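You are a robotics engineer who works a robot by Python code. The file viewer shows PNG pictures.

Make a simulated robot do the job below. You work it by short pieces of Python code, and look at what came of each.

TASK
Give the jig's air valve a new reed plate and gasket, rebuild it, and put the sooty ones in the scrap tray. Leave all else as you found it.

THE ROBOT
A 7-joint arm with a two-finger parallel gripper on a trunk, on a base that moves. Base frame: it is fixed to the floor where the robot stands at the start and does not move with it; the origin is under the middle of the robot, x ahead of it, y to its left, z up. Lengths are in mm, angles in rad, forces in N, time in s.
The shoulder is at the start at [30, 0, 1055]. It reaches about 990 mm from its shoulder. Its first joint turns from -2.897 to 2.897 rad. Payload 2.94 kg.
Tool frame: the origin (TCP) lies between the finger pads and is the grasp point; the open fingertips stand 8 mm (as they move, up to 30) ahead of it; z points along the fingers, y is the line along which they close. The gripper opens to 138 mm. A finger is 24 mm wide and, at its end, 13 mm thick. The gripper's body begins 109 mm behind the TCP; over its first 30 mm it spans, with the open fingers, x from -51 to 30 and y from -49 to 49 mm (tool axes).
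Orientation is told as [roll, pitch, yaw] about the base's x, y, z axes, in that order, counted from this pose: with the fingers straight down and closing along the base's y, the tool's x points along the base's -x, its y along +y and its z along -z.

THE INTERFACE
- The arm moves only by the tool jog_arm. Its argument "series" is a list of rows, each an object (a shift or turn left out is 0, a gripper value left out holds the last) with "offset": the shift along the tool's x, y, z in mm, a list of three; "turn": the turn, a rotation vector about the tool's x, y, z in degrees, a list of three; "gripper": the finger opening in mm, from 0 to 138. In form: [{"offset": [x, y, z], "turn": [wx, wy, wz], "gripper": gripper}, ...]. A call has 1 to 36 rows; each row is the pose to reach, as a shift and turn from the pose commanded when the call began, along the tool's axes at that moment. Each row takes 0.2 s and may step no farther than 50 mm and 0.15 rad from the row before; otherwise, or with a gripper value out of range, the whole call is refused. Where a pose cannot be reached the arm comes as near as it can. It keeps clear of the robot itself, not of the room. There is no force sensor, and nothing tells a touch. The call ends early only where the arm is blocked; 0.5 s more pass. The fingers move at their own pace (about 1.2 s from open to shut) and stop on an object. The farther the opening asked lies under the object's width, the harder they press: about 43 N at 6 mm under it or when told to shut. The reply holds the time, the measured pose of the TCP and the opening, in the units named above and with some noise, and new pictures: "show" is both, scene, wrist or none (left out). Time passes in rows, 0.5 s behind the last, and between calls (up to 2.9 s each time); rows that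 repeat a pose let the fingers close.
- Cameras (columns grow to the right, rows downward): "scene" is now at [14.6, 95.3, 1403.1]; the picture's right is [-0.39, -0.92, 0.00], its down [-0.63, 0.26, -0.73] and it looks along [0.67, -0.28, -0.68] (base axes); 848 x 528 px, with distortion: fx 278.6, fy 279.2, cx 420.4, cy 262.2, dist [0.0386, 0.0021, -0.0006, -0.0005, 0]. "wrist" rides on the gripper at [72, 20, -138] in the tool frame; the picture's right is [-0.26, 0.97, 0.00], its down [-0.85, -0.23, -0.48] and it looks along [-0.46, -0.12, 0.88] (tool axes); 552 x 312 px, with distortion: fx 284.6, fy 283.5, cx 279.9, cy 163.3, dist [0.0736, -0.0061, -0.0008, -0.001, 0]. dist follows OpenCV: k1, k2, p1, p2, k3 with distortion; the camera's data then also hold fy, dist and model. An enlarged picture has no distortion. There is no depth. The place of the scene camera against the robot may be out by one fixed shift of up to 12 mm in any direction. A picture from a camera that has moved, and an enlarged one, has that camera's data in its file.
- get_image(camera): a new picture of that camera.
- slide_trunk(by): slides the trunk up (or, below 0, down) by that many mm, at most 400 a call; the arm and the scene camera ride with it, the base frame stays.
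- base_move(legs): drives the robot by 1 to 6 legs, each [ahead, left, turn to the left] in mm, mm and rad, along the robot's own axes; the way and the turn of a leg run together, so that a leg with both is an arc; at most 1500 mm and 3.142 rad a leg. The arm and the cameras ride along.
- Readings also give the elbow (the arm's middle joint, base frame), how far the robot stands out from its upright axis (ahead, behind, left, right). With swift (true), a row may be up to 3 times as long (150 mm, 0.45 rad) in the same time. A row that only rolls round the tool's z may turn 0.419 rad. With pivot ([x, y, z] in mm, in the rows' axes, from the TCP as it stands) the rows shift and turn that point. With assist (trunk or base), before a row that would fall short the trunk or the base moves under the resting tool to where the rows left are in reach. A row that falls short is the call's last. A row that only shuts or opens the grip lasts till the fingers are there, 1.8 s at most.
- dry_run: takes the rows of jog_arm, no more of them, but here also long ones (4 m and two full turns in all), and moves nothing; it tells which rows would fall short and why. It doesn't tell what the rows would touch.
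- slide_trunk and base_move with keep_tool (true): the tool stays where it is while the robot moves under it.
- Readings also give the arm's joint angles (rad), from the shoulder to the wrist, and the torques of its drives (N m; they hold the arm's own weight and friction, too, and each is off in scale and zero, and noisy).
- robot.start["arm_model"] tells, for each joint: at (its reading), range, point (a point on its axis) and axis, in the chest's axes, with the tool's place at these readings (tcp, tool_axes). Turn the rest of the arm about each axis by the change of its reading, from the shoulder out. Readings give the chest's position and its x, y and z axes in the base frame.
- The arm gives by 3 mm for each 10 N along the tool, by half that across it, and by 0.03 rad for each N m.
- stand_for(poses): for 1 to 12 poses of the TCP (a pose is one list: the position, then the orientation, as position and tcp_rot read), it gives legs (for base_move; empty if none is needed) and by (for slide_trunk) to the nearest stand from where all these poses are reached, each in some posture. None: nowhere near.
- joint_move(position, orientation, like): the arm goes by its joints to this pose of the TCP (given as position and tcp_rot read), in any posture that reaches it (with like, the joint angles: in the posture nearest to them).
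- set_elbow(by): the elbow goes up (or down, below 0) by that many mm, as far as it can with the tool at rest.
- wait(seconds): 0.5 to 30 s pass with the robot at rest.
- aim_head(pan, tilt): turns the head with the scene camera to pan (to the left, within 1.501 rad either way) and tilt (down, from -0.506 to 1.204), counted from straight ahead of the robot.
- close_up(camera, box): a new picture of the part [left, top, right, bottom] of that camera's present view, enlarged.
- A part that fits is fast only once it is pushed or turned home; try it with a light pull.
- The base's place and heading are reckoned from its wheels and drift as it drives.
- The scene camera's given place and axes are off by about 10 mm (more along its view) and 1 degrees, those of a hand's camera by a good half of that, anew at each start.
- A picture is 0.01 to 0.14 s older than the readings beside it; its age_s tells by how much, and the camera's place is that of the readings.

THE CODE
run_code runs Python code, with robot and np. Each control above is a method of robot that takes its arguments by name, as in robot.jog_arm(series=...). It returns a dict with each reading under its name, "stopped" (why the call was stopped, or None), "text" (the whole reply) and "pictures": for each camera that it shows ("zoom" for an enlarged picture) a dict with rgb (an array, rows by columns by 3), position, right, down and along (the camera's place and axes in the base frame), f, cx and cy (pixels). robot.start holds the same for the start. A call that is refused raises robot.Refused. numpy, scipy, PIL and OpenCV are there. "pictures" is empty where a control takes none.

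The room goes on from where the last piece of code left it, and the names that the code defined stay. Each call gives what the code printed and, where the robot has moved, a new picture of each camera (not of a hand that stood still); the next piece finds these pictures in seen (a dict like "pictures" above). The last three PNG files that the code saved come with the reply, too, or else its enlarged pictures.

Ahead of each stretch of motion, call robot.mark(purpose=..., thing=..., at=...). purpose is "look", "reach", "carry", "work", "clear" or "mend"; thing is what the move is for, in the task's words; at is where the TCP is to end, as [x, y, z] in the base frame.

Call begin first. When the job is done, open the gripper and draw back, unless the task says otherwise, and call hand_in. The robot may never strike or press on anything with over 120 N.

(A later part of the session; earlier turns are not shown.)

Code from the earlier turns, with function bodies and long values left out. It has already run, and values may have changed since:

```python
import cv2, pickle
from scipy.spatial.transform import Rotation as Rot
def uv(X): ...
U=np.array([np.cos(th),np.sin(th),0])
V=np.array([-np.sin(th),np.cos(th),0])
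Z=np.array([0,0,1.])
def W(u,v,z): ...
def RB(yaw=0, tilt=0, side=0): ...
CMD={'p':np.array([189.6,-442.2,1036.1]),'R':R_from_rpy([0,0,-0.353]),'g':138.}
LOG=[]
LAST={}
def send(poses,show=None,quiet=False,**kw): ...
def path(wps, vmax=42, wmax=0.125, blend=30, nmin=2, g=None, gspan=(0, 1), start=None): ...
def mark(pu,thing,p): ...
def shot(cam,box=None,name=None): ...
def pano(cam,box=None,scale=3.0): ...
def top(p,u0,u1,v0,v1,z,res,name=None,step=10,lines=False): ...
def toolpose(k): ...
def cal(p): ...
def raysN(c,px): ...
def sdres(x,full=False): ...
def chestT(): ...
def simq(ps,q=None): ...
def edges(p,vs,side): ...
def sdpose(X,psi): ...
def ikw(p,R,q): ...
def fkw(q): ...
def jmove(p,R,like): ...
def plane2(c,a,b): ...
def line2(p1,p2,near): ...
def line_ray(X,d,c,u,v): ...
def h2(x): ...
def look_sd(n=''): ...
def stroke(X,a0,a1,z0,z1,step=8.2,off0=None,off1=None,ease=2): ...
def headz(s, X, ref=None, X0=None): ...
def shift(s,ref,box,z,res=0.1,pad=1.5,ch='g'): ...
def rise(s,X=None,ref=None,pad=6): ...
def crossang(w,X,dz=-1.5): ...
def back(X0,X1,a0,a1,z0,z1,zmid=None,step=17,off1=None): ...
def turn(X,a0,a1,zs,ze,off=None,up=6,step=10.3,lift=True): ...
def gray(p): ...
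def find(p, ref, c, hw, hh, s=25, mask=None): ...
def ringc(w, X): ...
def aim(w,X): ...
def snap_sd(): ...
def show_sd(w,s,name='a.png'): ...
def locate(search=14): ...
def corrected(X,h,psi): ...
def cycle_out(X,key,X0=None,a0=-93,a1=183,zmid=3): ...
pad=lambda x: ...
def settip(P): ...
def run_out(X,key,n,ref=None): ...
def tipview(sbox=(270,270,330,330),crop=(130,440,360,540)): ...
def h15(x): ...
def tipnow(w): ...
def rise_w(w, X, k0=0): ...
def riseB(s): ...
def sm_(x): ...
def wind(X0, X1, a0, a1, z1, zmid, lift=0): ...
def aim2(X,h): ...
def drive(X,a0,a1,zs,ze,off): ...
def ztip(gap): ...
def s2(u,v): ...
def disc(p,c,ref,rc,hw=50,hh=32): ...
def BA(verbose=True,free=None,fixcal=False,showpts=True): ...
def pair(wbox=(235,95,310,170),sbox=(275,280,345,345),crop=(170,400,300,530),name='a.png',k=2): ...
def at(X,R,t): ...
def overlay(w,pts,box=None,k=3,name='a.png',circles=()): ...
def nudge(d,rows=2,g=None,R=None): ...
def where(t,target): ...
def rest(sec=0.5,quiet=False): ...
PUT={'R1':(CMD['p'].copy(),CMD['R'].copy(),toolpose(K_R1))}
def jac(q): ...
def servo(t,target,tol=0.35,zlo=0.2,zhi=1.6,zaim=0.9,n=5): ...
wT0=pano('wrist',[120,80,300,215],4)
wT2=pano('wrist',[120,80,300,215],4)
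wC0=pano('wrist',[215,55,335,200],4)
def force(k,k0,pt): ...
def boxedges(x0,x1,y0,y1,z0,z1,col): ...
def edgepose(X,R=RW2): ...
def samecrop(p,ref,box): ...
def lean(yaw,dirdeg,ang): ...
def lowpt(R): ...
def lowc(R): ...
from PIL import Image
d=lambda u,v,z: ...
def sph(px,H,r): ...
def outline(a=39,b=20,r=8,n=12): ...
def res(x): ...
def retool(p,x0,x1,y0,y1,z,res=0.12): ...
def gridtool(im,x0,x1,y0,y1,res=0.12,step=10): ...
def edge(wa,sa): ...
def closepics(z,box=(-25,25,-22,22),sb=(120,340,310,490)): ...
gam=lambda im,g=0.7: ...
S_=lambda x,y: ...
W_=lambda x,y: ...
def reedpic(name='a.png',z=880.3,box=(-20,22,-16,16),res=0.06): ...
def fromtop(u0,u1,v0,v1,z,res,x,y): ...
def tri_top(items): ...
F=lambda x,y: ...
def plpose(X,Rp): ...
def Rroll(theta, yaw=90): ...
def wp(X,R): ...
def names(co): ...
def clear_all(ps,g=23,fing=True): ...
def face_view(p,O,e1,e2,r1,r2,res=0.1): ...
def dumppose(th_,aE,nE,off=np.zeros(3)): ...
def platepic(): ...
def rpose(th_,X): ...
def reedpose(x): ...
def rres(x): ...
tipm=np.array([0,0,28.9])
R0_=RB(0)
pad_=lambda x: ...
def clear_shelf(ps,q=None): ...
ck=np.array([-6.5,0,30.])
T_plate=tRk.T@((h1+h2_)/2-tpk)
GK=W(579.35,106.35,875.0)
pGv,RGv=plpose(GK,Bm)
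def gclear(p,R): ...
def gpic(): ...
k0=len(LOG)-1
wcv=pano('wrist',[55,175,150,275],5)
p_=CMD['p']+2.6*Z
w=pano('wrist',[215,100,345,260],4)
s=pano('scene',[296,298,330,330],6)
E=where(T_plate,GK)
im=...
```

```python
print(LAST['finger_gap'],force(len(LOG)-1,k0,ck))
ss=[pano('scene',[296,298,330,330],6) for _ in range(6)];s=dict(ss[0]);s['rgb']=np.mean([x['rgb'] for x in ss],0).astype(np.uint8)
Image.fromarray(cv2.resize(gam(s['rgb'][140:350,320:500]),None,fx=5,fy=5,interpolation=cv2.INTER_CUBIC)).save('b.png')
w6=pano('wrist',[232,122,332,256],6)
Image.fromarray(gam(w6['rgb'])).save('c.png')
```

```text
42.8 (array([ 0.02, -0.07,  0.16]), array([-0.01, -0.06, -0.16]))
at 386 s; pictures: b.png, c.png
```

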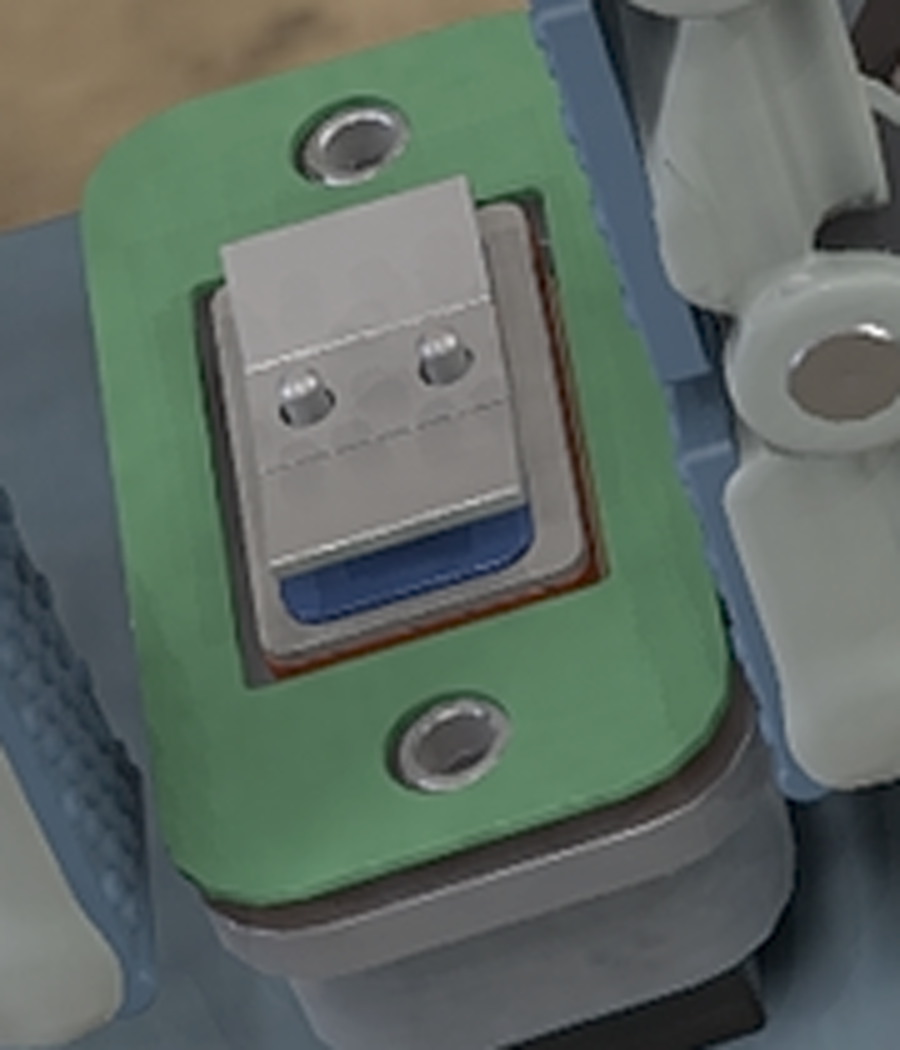

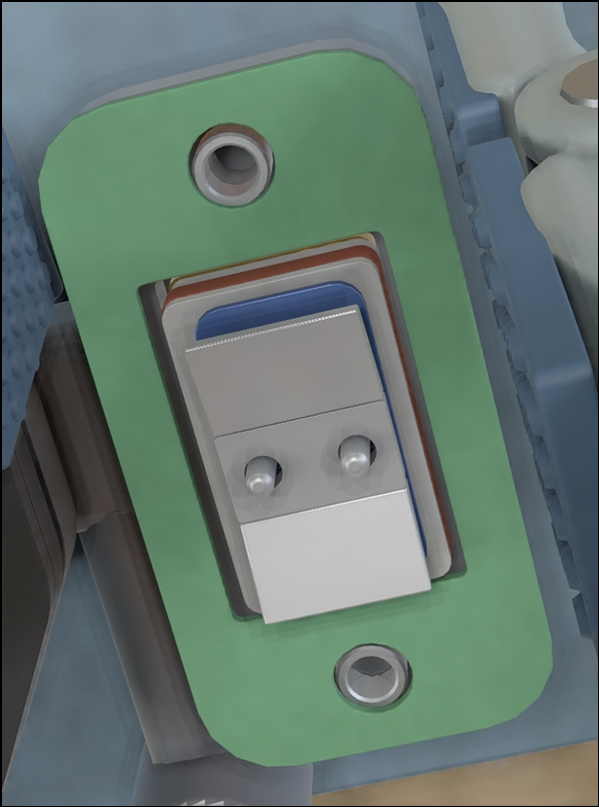

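```python
pPr=W(579.9,106.5,0)
ps=path([(CMD['p']+12*Z,RGv),(pPr+917*Z,R0_),(pPr+911*Z,R0_)],vmax=14,blend=6,g=29,gspan=(0.5,1))
print([np.round(uv(p_+R_@np.array([-11.5,0,30]))).tolist() for p_,R_,g in ps],[g for _,_,g in ps])
mark('work','press the new gasket home',pPr+905*Z)
send(ps,quiet=True);k0=len(LOG)-1
E=where(np.zeros(3),pPr+911*Z)
send(path([(pPr+901.5*Z-(E-pPr)*np.array([1,1,0])*0.6,R0_)],vmax=2.5))
print(force(len(LOG)-1,k0,tipm))
E=where(np.array([0,0,ztip(29)]),GK)
def gpic2():
    ss=[pano('scene',[296,298,330,330],6) for _ in range(3)];s=dict(ss[0]);s['rgb']=np.mean([x['rgb'] for x in ss],0).astype(np.uint8)
    Image.fromarray(cv2.resize(gam(s['rgb'][140:350,320:500]),None,fx=4,fy=4,interpolation=cv2.INTER_CUBIC)).save('b.png');return s
s=gpic2()
```

```text
[[559.0, 106.0, 876.0], [560.0, 106.0, 883.0], [572.0, 106.0, 886.0], [585.0, 106.0, 886.0], [591.0, 107.0, 884.0], [591.0, 107.0, 881.0]] [None, None, 29, 29, 29, 29]
  off target [-0.44  1.67  0.26]
t 389.0 cmd [580.17 105.5  901.5 ] err [-0.25  2.38  8.2 ] rot err [ 0.04 -0.38  0.15] gap 29.3 
  q [-0.23  0.41  0.19  1.83 -0.1   0.9   0.46] tq [ 1.31 -7.42 -0.41 -2.59 -0.64 -0.35 -0.03] elbow [ 313.29  -20.91 1371.6 ] trunk [-275.0, 179.0]
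(array([-1.94,  2.28, 14.37]), array([  2.54,   1.51, -14.38]))
  off target [-0.28  1.03  4.68]
at 389 s; pictures: scene, wrist, b.png
```

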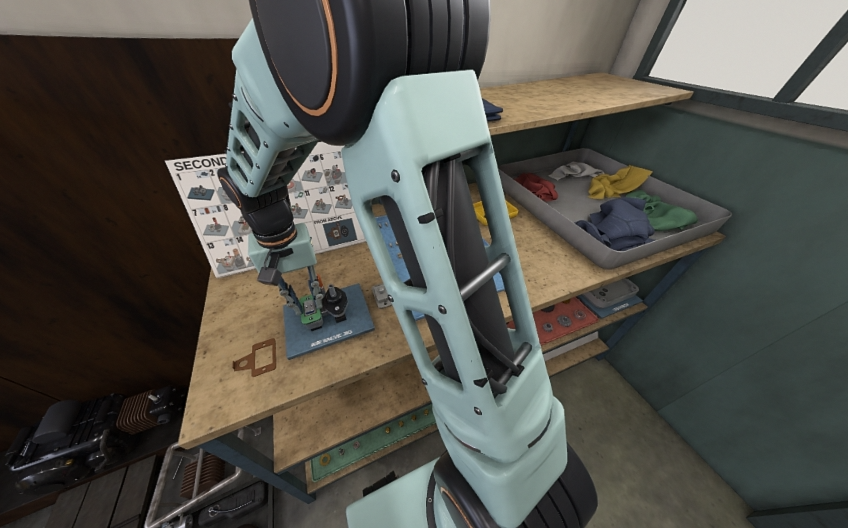

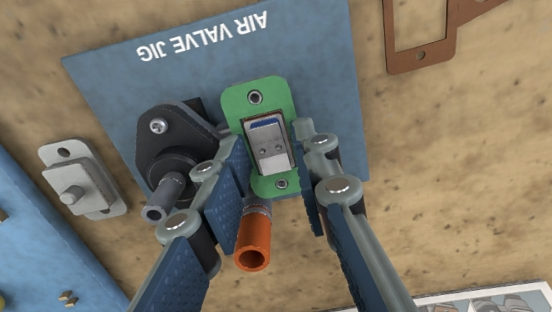

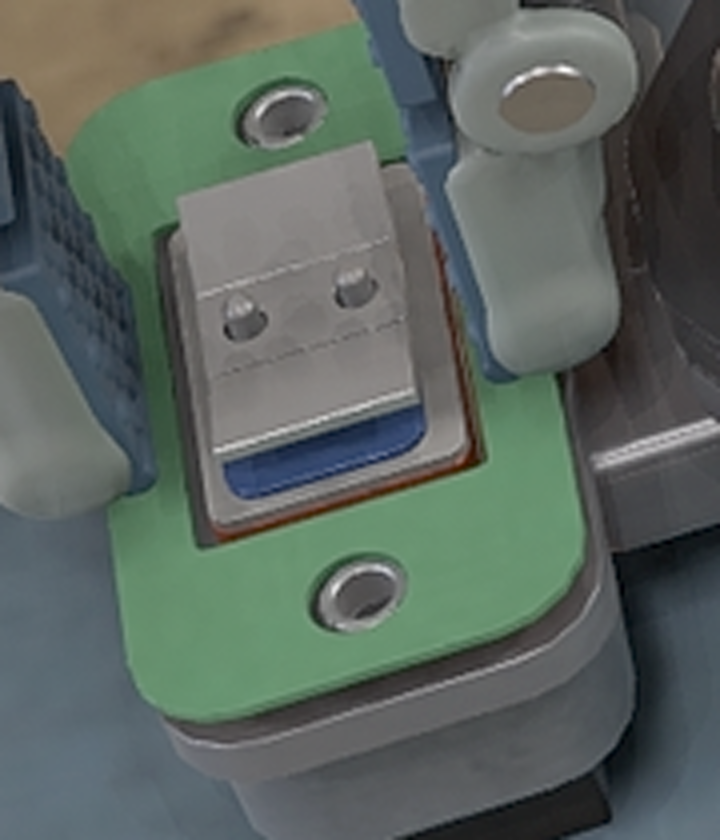

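```python
mark('mend','slide the new gasket onto the dowels',pPr+905*Z)
pa_=CMD['p']+1.3*V+2.0*Z
ps=[(pa_,R0_,None)]+[(pa_+d_*U,R0_,None) for d_ in (0.8,1.6,2.4,3.0)]
send(ps)
print(force(len(LOG)-1,k0,tipm))
E=where(np.array([0,0,ztip(29)]),GK)
s=gpic2()
w6=pano('wrist',[215,70,320,205],6)
Image.fromarray(gam(w6['rgb'])).save('c.png')
```

```text
t 390.2 cmd [583.17 106.8  903.5 ] err [-0.43  0.95  1.  ] rot err [0.15 0.07 0.2 ] gap 28.9 
  q [-0.23  0.43  0.19  1.83 -0.1   0.9   0.46] tq [  0.27 -13.14   0.78  -5.14  -0.08  -0.01  -0.01] elbow [ 320.32  -21.2  1366.3 ] trunk [-275.0, 179.0]
(array([-0.32,  0.23,  2.28]), array([ 0.38,  0.11, -2.28]))
  off target [2.12 1.44 0.03]
at 390 s; pictures: scene, wrist, b.png, c.png
```

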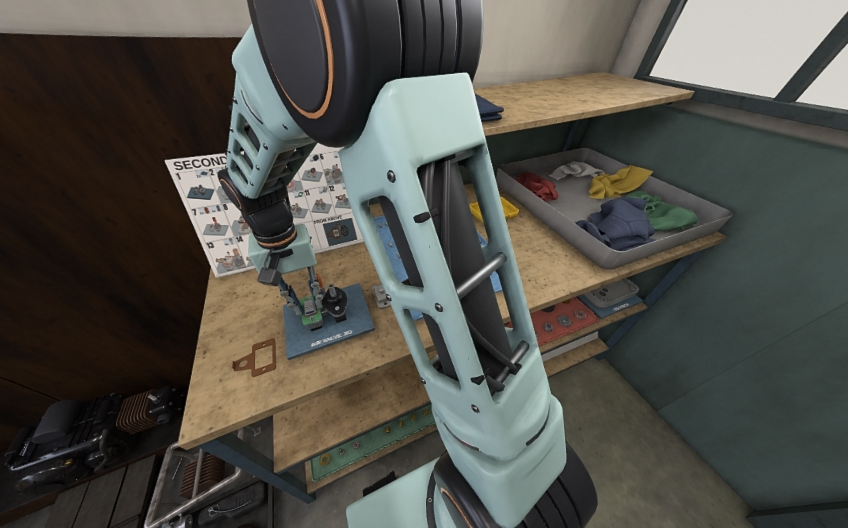

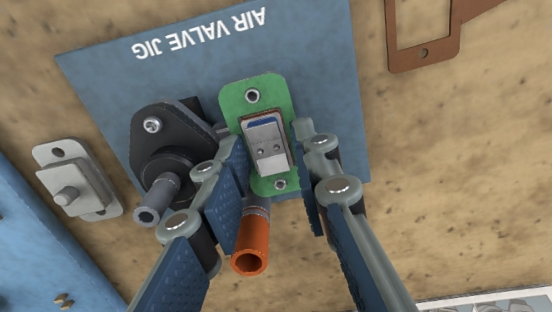

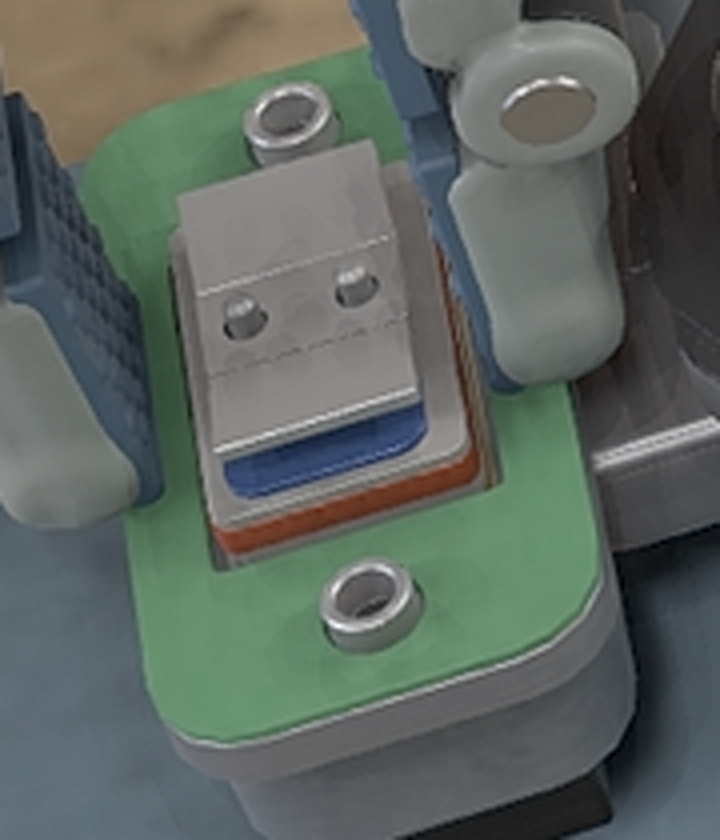

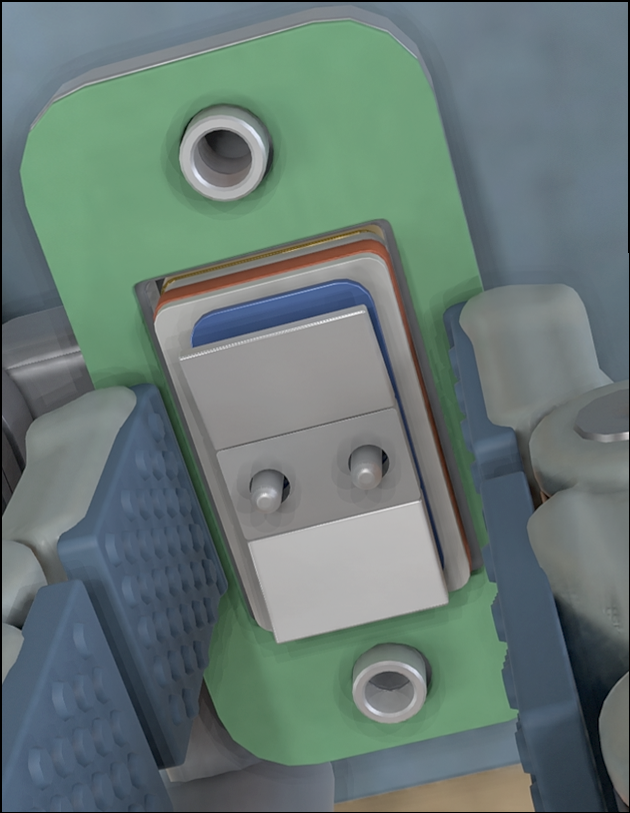

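```python
CVc=W(598.1,-62.3,0);RC=RB(-0.5)
mark('reach','cover',CVc+859*Z)
ps=path([(W(583,105,978),R0_),(W(597,-58,978),RC),(CVc+874*Z,RC)],blend=28,g=42,gspan=(0.35,1))
send(ps)
E=where(np.zeros(3),CVc+874*Z)
w=pano('wrist',[215,55,320,210],5)
im=np.hstack([top(cal(w),555,645,-88,-36,z,0.14,step=10) for z in(824.7,836.7)])
s=pano('scene',[296,298,330,330],6);sG=s;b_=cv2.resize(gam(s['rgb'][140:350,320:500]),None,fx=3,fy=3,interpolation=cv2.INTER_CUBIC)
Hh=max(im.shape[0],b_.shape[0]);Image.fromarray(np.hstack([pad_(im),pad_(b_)])).save('a.png')
```

```text
t 392.7 cmd [598.1 -62.3 874. ] err [-1.25  0.49  0.  ] rot err [ 0.03 -0.07  0.19] gap 42.1 
  q [ 0.05  0.43  0.08  1.92 -0.04  0.79  0.06] tq [ -0.35 -14.46   0.5   -4.92  -0.12  -0.01   0.05] elbow [ 325.6   -77.54 1369.9 ] trunk [-275.0, 179.0]
  off target [-0.79  1.22  0.08]
at 393 s; pictures: scene, wrist, a.png
```

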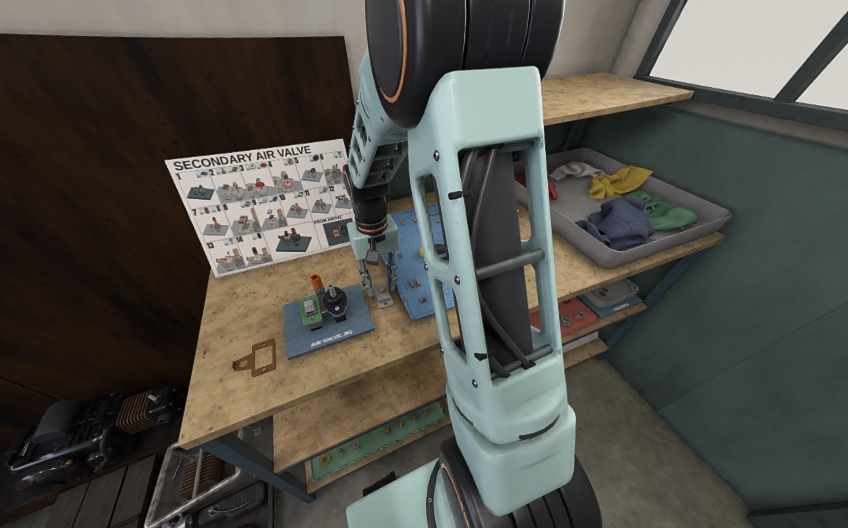

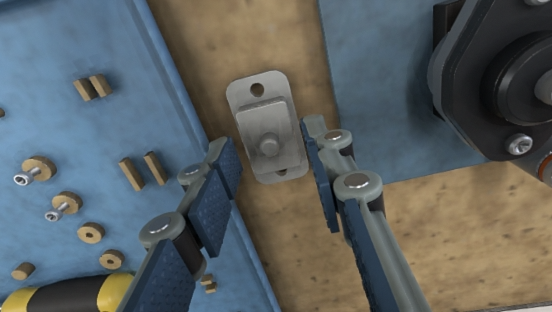

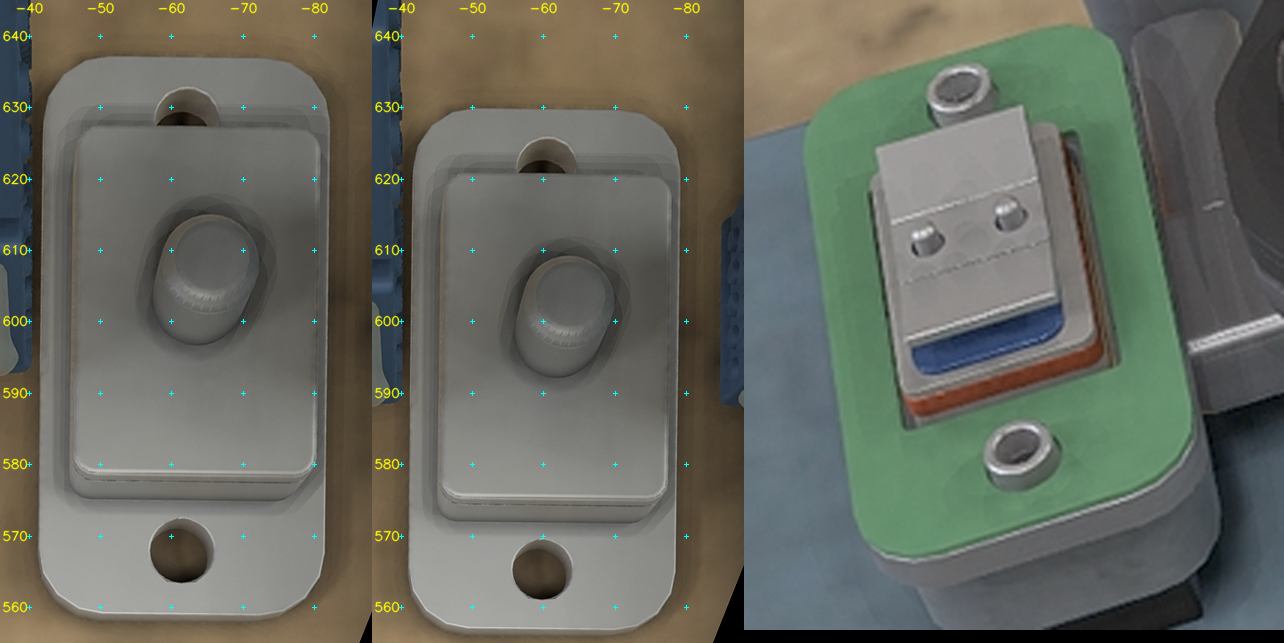

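```python
p_=CMD['p']+1.2*U-0.5*V-15.4*Z
send(path([(p_,RC)],vmax=6)+[(p_,RC,22)])
E=where(np.zeros(3),CVc+858.7*Z);zc=uv(E)[2]-824.7;print(uv(E),zc)
wC2=pano('wrist',[215,55,320,210],6)
ims_=[gridtool(retool(p,-45,45,-25,25,z),-45,45,-25,25) for p,z in ((wC0,34),(wC2,zc))]
Image.fromarray(np.hstack(ims_)).save('a.png')
print(uv(toolpose(wC0['log'])[0]),np.degrees(Rot.from_matrix(toolpose(wC0['log'])[1]@RB(0).T).as_rotvec()))
```

```text
t 394.6 cmd [599.3 -62.8 858.6] err [-1.25  0.05  0.  ] rot err [ 0.03 -0.07  0.19] gap 32.0 
  q [ 0.05  0.46  0.08  1.93 -0.05  0.75  0.07] tq [ -0.16 -14.38   0.64  -5.05  -0.09   0.02   0.06] elbow [ 333.59  -78.97 1361.9 ] trunk [-275.0, 179.0]
  off target [-0.16  0.66 -0.39]
[597.94 -61.64 858.31] 33.61187581604486
[580.02 106.4  914.95] [-0.09 -0.04 -0.07]
at 395 s; pictures: scene, wrist, a.png
```

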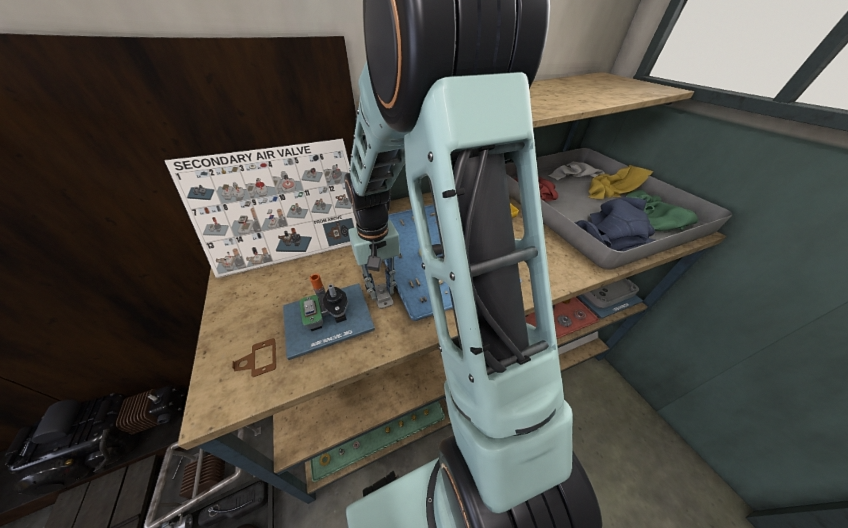

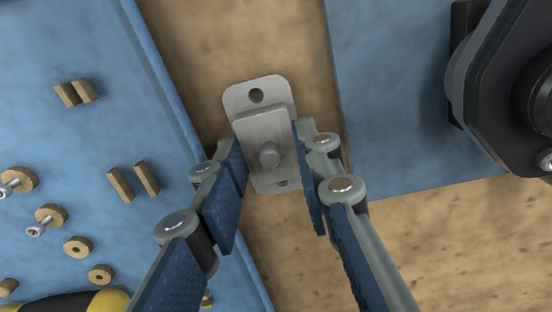

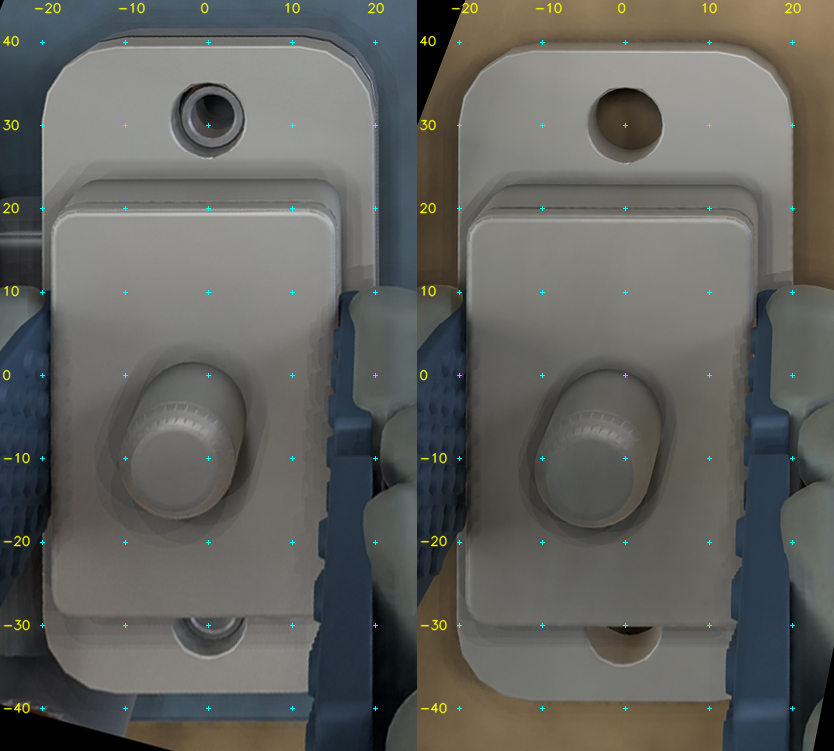

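```python
T_c=np.array([0.0,0.0,33.4]);CK=W(579.65,106.35,880.2)
pCv=at(CK,R0_,T_c)
ps=path([(W(597,-60,988),RC),(pCv+72*Z,R0_),(pCv+14*Z+0.6*U-0.7*V,R0_)],blend=28)
print([np.round(uv(p_+R_@[0,0,38.6])).tolist() for p_,R_,g in ps])
mark('carry','cover',pCv)
send(ps)
E=where(T_c,CK);tp,tR=toolpose(len(LOG)-1);print(np.degrees(Rot.from_matrix(tR@R0_.T).as_rotvec()))
def cpic():
    w=pano('wrist',[215,45,320,210],5);s=pano('scene',[296,298,330,330],6);zt=uv(E)[2]
    im=np.hstack([top(cal(p),532,622,82,131,z,0.15,step=10) for p,z in [(w,875.1),(w,zt),(s,875.1),(s,zt)]])
    Image.fromarray(gam(im,0.85)).save('a.png');return w,s
w,s=cpic()
```

```text
[[599.0, -63.0, 830.0], [599.0, -62.0, 859.0], [598.0, -61.0, 899.0], [597.0, -58.0, 936.0], [594.0, -32.0, 949.0], [590.0, 7.0, 948.0], [586.0, 46.0, 948.0], [582.0, 85.0, 947.0], [580.0, 105.0, 928.0], [580.0, 106.0, 899.0], [580.0, 106.0, 889.0]]
t 397.2 cmd [580.25 105.65 927.6 ] err [-1.37  1.    0.7 ] rot err [ 0.19 -0.31  0.15] gap 32.0 
  q [-0.23  0.38  0.19  1.82 -0.08  0.94  0.45] tq [  0.21 -14.44   0.9   -5.57  -0.07   0.04  -0.03] elbow [ 300.44  -25.95 1374.8 ] trunk [-275.0, 179.0]
  off target [-1.57  0.4  13.8 ]
[ 0.17 -0.3   0.1 ]
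at 397 s; pictures: scene, wrist, a.png
```

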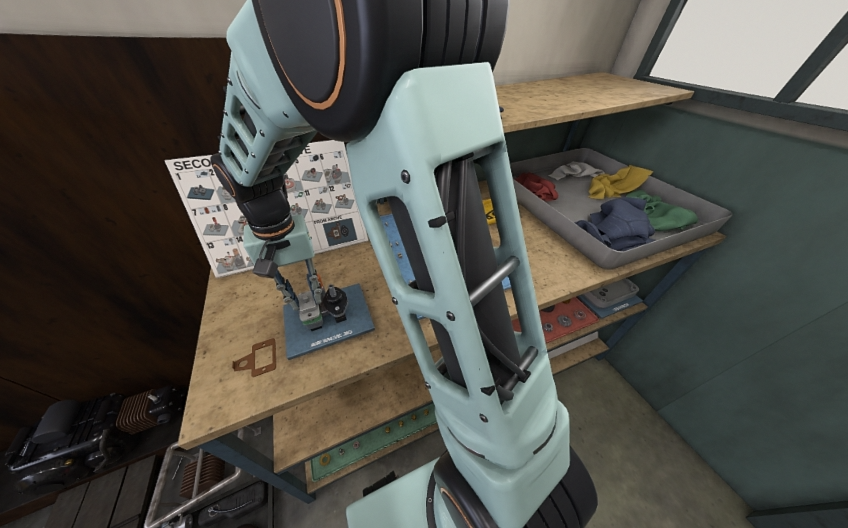

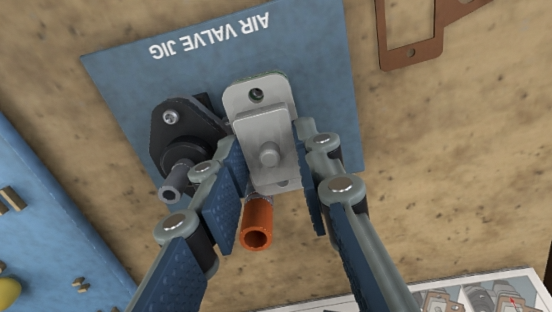

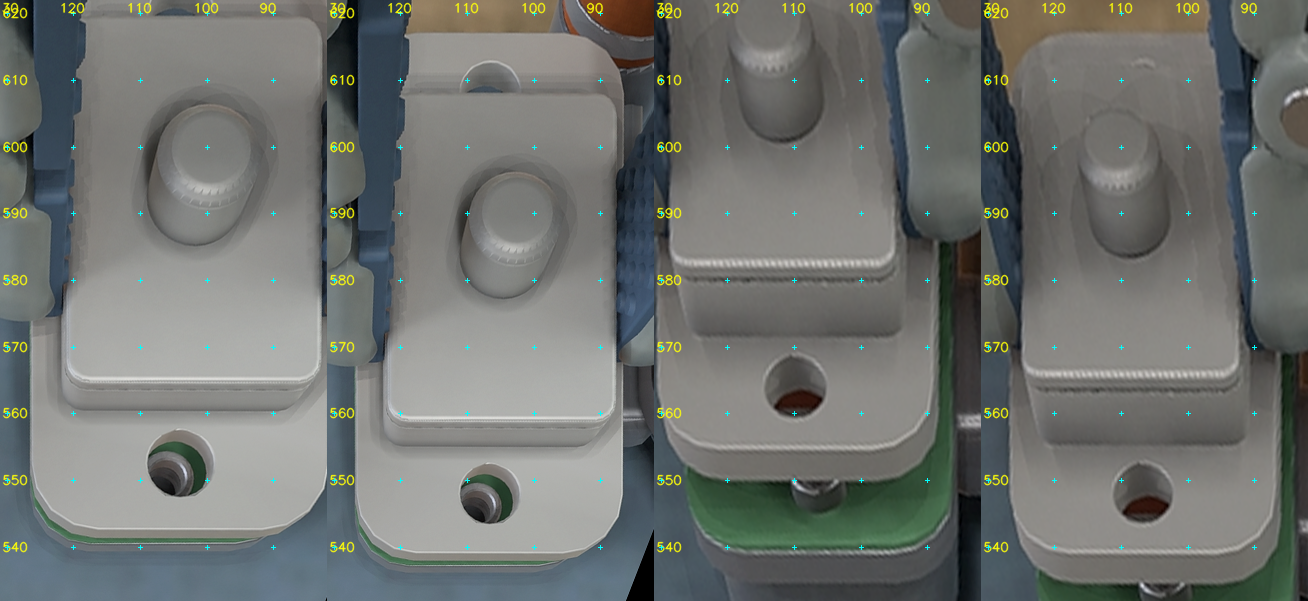

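```python
k0=len(LOG)-1
p_a=CMD['p']+1.3*U-0.2*V-2*Z;p_b=p_a-7.6*Z
send([(p_a,R0_,None)]+path([(p_b,R0_)],vmax=3.5,start=(p_a,R0_)))
print(force(len(LOG)-1,k0,T_c))
E=where(T_c,CK);tp,tR=toolpose(len(LOG)-1);print(np.degrees(Rot.from_matrix(tR@R0_.T).as_rotvec()))
w,s=cpic()
```

```text
t 398.7 cmd [581.55 105.45 918.  ] err [-0.72  1.7  -0.1 ] rot err [ 0.08 -0.27  0.15] gap 32.0 
  q [-0.23  0.4   0.18  1.82 -0.09  0.92  0.45] tq [ -0.03 -13.67   0.95  -5.52  -0.07   0.01   0.04] elbow [ 308.15  -22.58 1375.6 ] trunk [-275.0, 179.0]
(array([-0.21, -0.16,  1.1 ]), array([ 0.14, -0.22, -1.1 ]))
  off target [ 1.07 -0.07  4.41]
[ 0.13 -0.29  0.1 ]
at 399 s; pictures: scene, wrist, a.png
```

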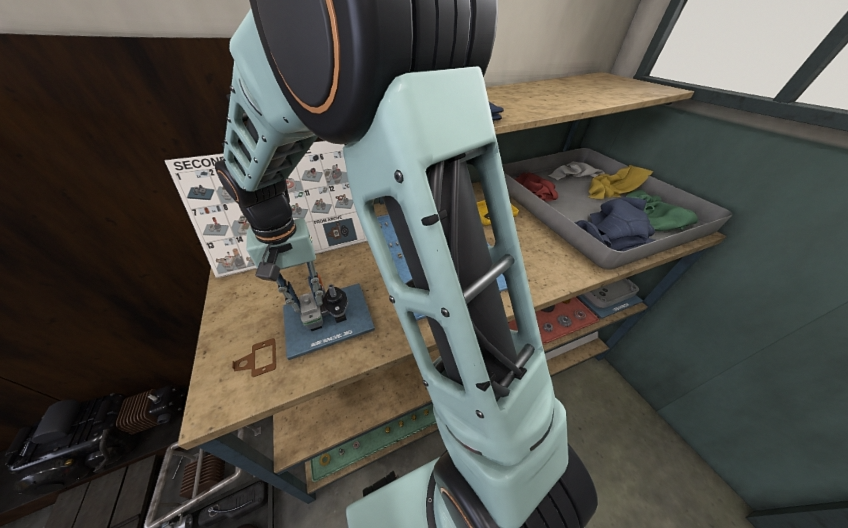

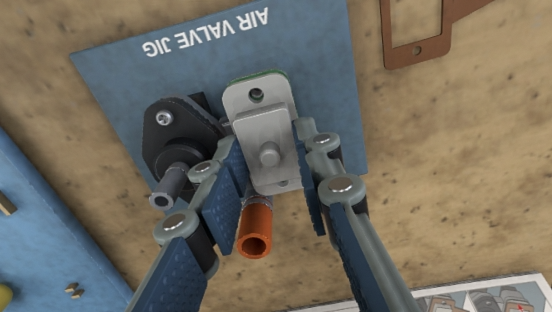

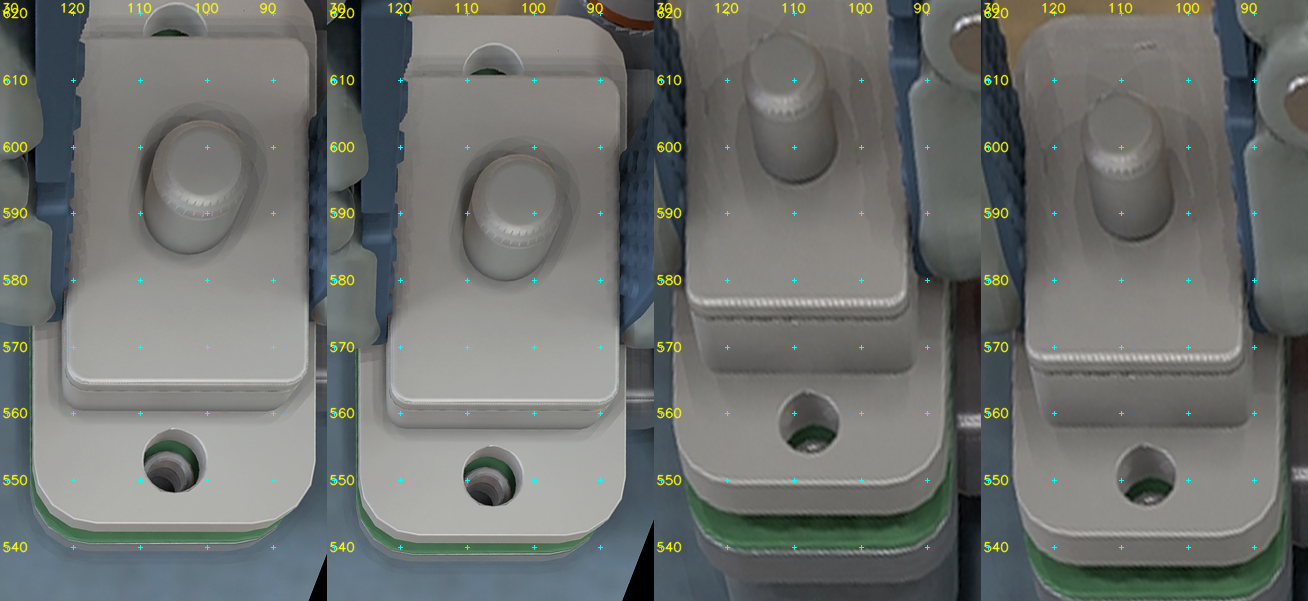

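```python
k0=len(LOG)-1
p_a=CMD['p']-0.6*U-0.6*Z;p_b=p_a-5.4*Z
mark('work','seat the cover on the dowels',p_b)
send([(p_a,R0_,None)]+path([(p_b,R0_)],vmax=2,start=(p_a,R0_)))
print(force(len(LOG)-1,k0,T_c))
E=where(T_c,CK);tp,tR=toolpose(len(LOG)-1);print(np.degrees(Rot.from_matrix(tR@R0_.T).as_rotvec()))
w,s=cpic()
```

```text
t 400.0 cmd [580.95 105.45 912.  ] err [-0.6   0.67  1.5 ] rot err [ 0.08 -0.27  0.15] gap 32.0 
  q [-0.23  0.41  0.18  1.83 -0.09  0.91  0.45] tq [  0.28 -12.73   0.7   -4.65   0.01   0.21  -0.03] elbow [ 308.54  -21.91 1371.4 ] trunk [-275.0, 179.0]
(array([0.66, 0.11, 1.82]), array([-0.59,  0.33, -1.82]))
  off target [ 0.54 -0.12 -0.05]
[ 0.11 -0.23  0.11]
at 400 s; pictures: scene, wrist, a.png
```

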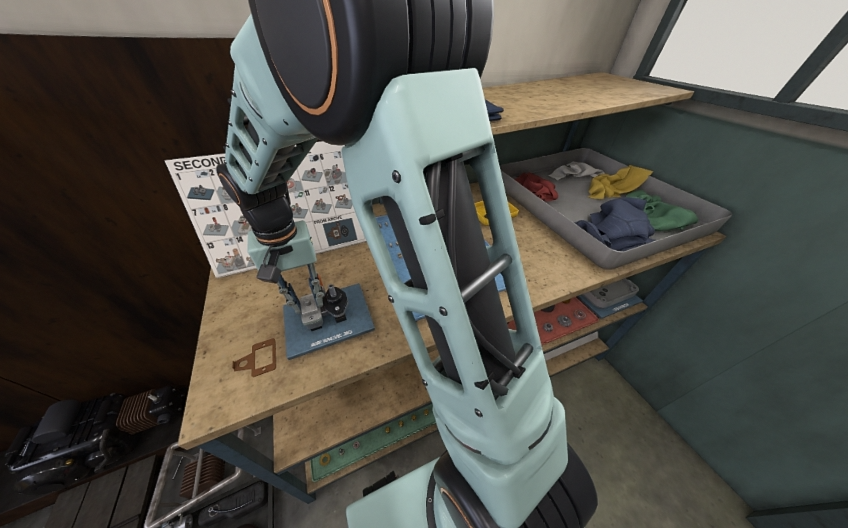

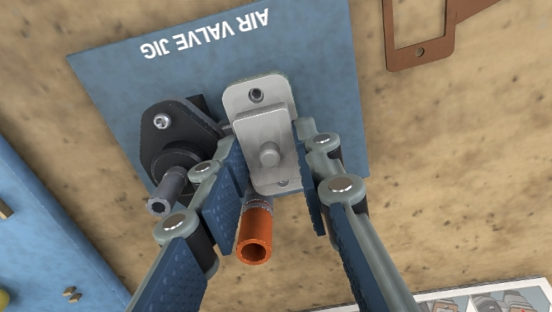

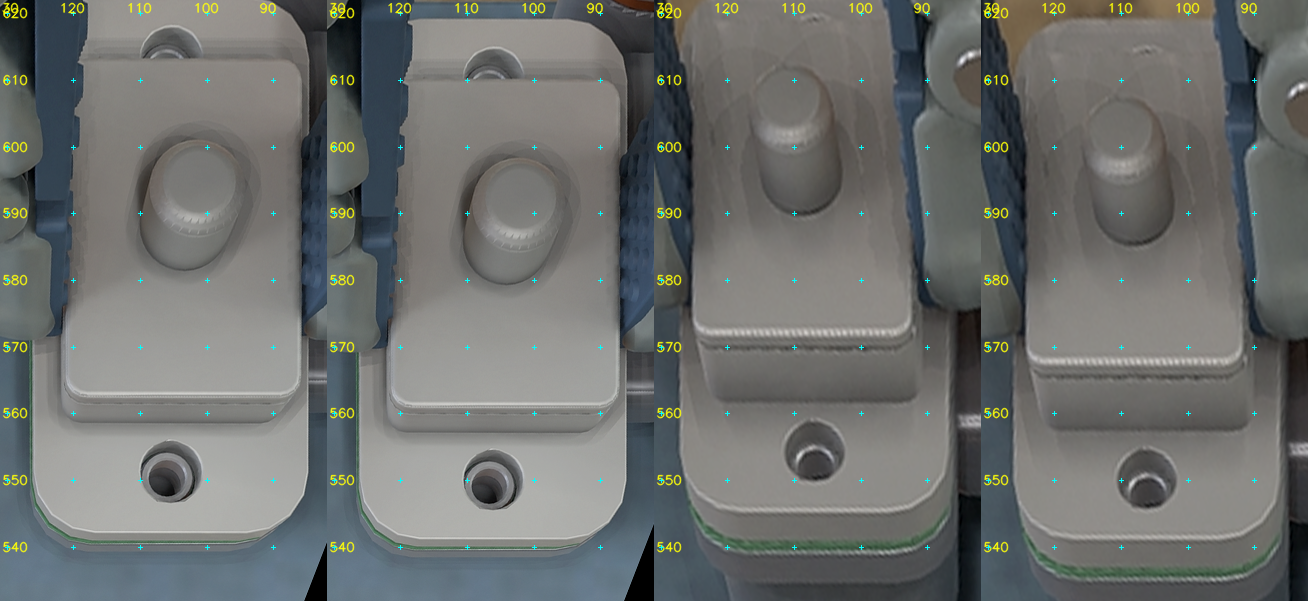

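```python
p_=CMD['p']-0.7*U
send([(p_-2.0*Z,R0_,None),(p_-2.0*Z,R0_,None),(p_+1*Z,R0_,None)],quiet=True)
mark('clear','cover',p_+35*Z)
send([(p_+1.5*Z,R0_,39)],quiet=True)
print(PUT['bracket'])
PB=W(535.3,274.4,850.9)
mark('reach','bracket',PB)
ps=path([(p_+42*Z,R0_),(W(540,262,925),R0_),(PB+16*Z,R0_)],blend=25,g=13,gspan=(0.4,1))
print([np.round(uv(p[0])).tolist() for p in ps])
send(ps)
E=where(np.zeros(3),PB)
wB0=pano('wrist',[140,70,320,210],3)
s=pano('scene',[296,298,330,330],6);sCv=s;b_=cv2.resize(gam(s['rgb'][110:350,320:500]),None,fx=2.5,fy=2.5,interpolation=cv2.INTER_CUBIC)
im=top(cal(wB0),490,580,190,290,821.7,0.15,step=10)
Hh=max(im.shape[0],b_.shape[0]);Image.fromarray(np.hstack([pad_(im),pad_(b_)])).save('a.png')
for n in('wT0','wT1','wT2'): p=globals()[n];print(n,p['log'],uv(toolpose(p['log'])[0]),LOG[p['log']]['gap'])
```

```text
(array([597.05,  73.35, 850.2 ]), array([[-0.94,  0.35,  0.  ],
       [ 0.35,  0.94,  0.  ],
       [ 0.  ,  0.  , -1.  ]]), (array([596.69,  73.24, 850.89]), array([[-0.94,  0.35, -0.  ],
       [ 0.35,  0.94, -0.  ],
       [-0.  , -0.  , -1.  ]])))
[[580.0, 105.0, 923.0], [579.0, 109.0, 946.0], [572.0, 139.0, 948.0], [562.0, 175.0, 941.0], [553.0, 211.0, 934.0], [544.0, 246.0, 927.0], [538.0, 266.0, 904.0], [536.0, 272.0, 876.0], [535.0, 274.0, 867.0]]
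t 403.7 cmd [535.3 274.4 866.9] err [-0.29  1.3   0.5 ] rot err [-0.19 -0.18  0.09] gap 13.4 
  q [-0.54  0.6   0.25  1.67 -0.18  0.89  0.86] tq [  0.4  -16.76   1.5   -4.86   0.03  -0.01  -0.03] elbow [ 335.13   56.71 1332.9 ] trunk [-275.0, 179.0]
  off target [-0.56  1.39 16.3 ]
wT0 66 [578.99 159.89 912.49] 1.8
wT1 67 [579.62 160.31 943.55] 1.8
wT2 68 [534.69 274.77 850.89] 1.8
at 404 s; pictures: scene, wrist, a.png
```

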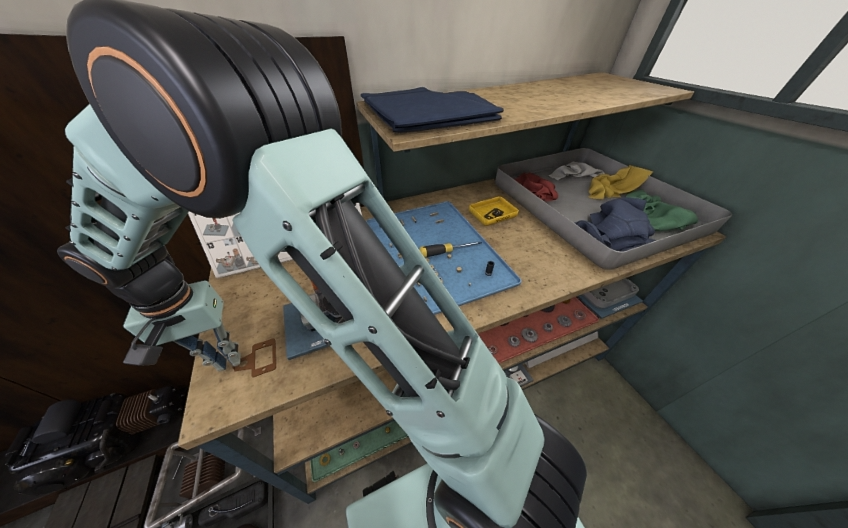

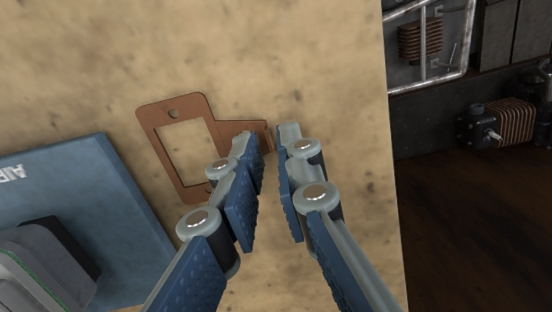

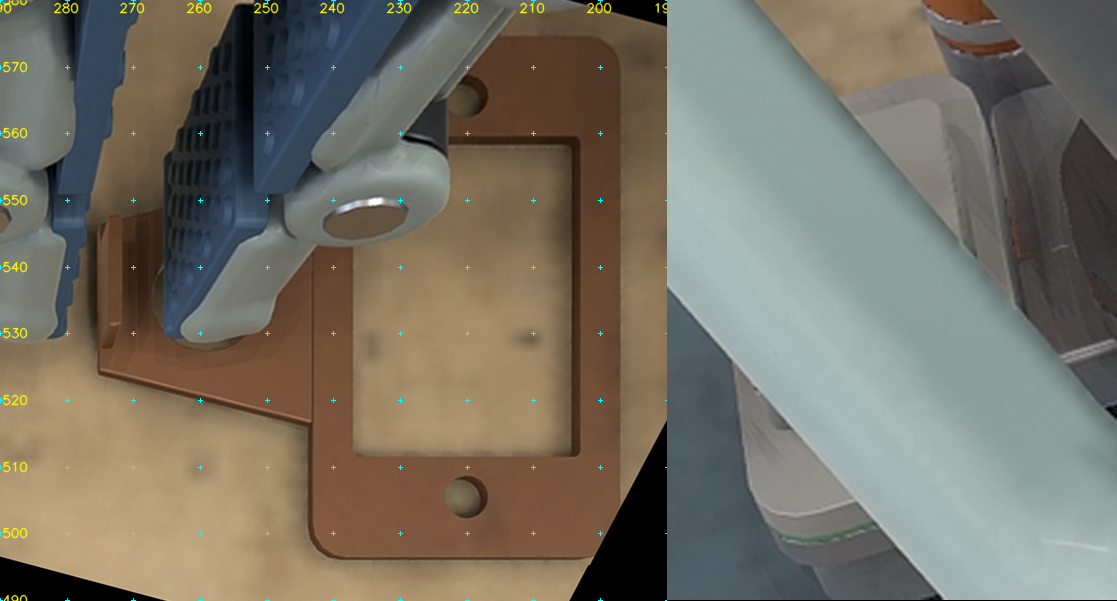

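```python
import inspect
print(CMD)
p=shot('wrist') if False else None
from PIL import Image
Image.fromarray(seen['wrist']['rgb']).save('now.png') if 'wrist' in seen else Image.new('RGB',(8,8)).save('now.png')
```

```text
{'p': array([597.13,  72.68, 866.9 ]), 'R': array([[-0.94,  0.35,  0.  ],
       [ 0.35,  0.94,  0.  ],
       [ 0.  ,  0.  , -1.  ]]), 'g': 13}
at 404 s; pictures: now.png
```

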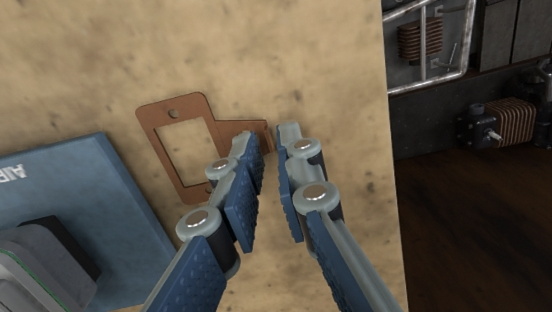

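```python
print({k:v for k,v in PUT.items() if k in('R1','R2')}); print(PUT.keys())
p=pano('wrist',[120,60,360,240],3)
Image.fromarray(p['rgb']).save('now.png')
Image.fromarray(wT0['rgb']).save('wT0.png');Image.fromarray(wT2['rgb']).save('wT2.png')
```

```text
{'R1': (array([ 471.98, -400.66,  863.13]), array([[-0.35, -0.94,  0.  ],
       [-0.94,  0.35,  0.  ],
       [-0.  ,  0.  , -1.  ]]), (array([ 471.6 , -400.83,  865.18]), array([[-0.34, -0.94,  0.  ],
       [-0.94,  0.34,  0.  ],
       [-0.  ,  0.  , -1.  ]]))), 'R2': (array([ 505.32, -419.43,  864.06]), array([[-0.94,  0.35,  0.  ],
       [ 0.35,  0.94,  0.  ],
       [ 0.  ,  0.  , -1.  ]]), (array([ 504.58, -419.51,  864.93]), array([[-0.94,  0.35, -0.  ],
       [ 0.35,  0.94,  0.  ],
       [ 0.  ,  0.  , -1.  ]])))}
dict_keys(['R1', 'R2', 'bracket', 'cover', 'stop'])
at 404 s; pictures: now.png, wT0.png, wT2.png
```

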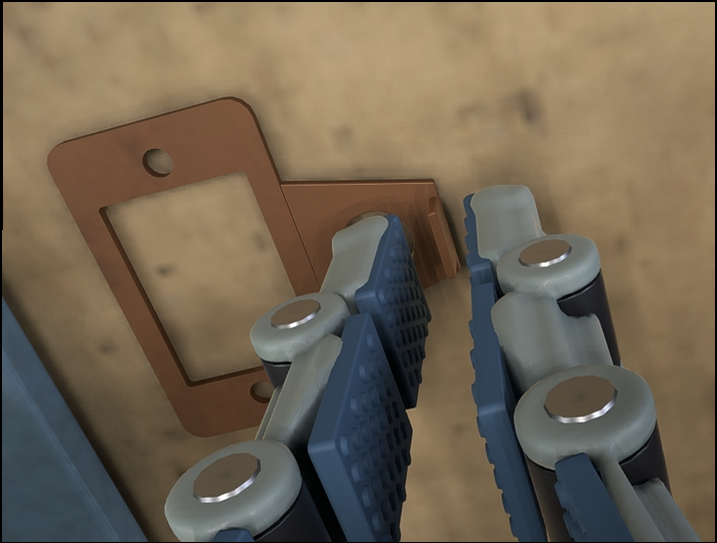

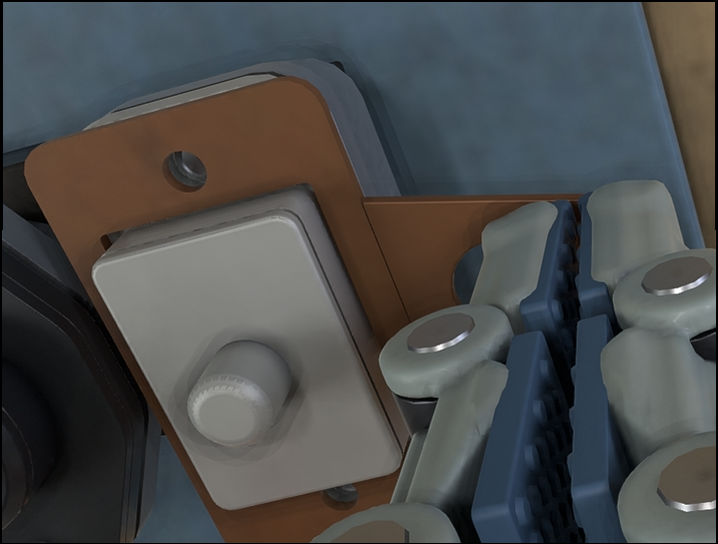

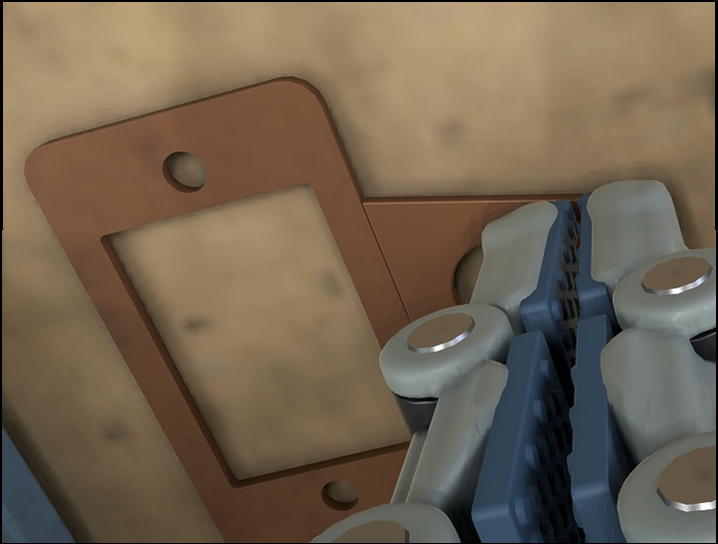

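```python
print(uv(PUT['bracket'][0]),uv(PUT['bracket'][2][0]))
G=W(535.3,273.3,850.3)
mark('reach','bracket',G)
ps=path([(G,R0_)],vmax=14)
r=send(ps+[(G,R0_,None),(G,R0_,0)])
locate();tp,tR=toolpose(len(LOG)-1);print(uv(tp))
wT3=pano('wrist',[120,60,360,240],3)
Image.fromarray(wT3['rgb']).save('a.png')
Image.fromarray(cv2.addWeighted(wT3['rgb'][:540,:715],0.5,wT2['rgb'][:540,:715],0.5,0)).save('b.png')
```

```text
[535.  275.  850.2] [534.69 274.77 850.89]
t 405.2 cmd [535.3 273.3 850.3] err [-0.9   1.74  0.3 ] rot err [-0.15 -0.07  0.09] gap 2.1 
  q [-0.55  0.63  0.24  1.68 -0.19  0.85  0.86] tq [ -0.21 -16.5    1.67  -5.43  -0.06   0.02   0.01] elbow [ 341.18   61.7  1326.1 ] trunk [-275.0, 179.0]
[534.26 274.42 850.44]
at 405 s; pictures: scene, wrist, a.png, b.png
```

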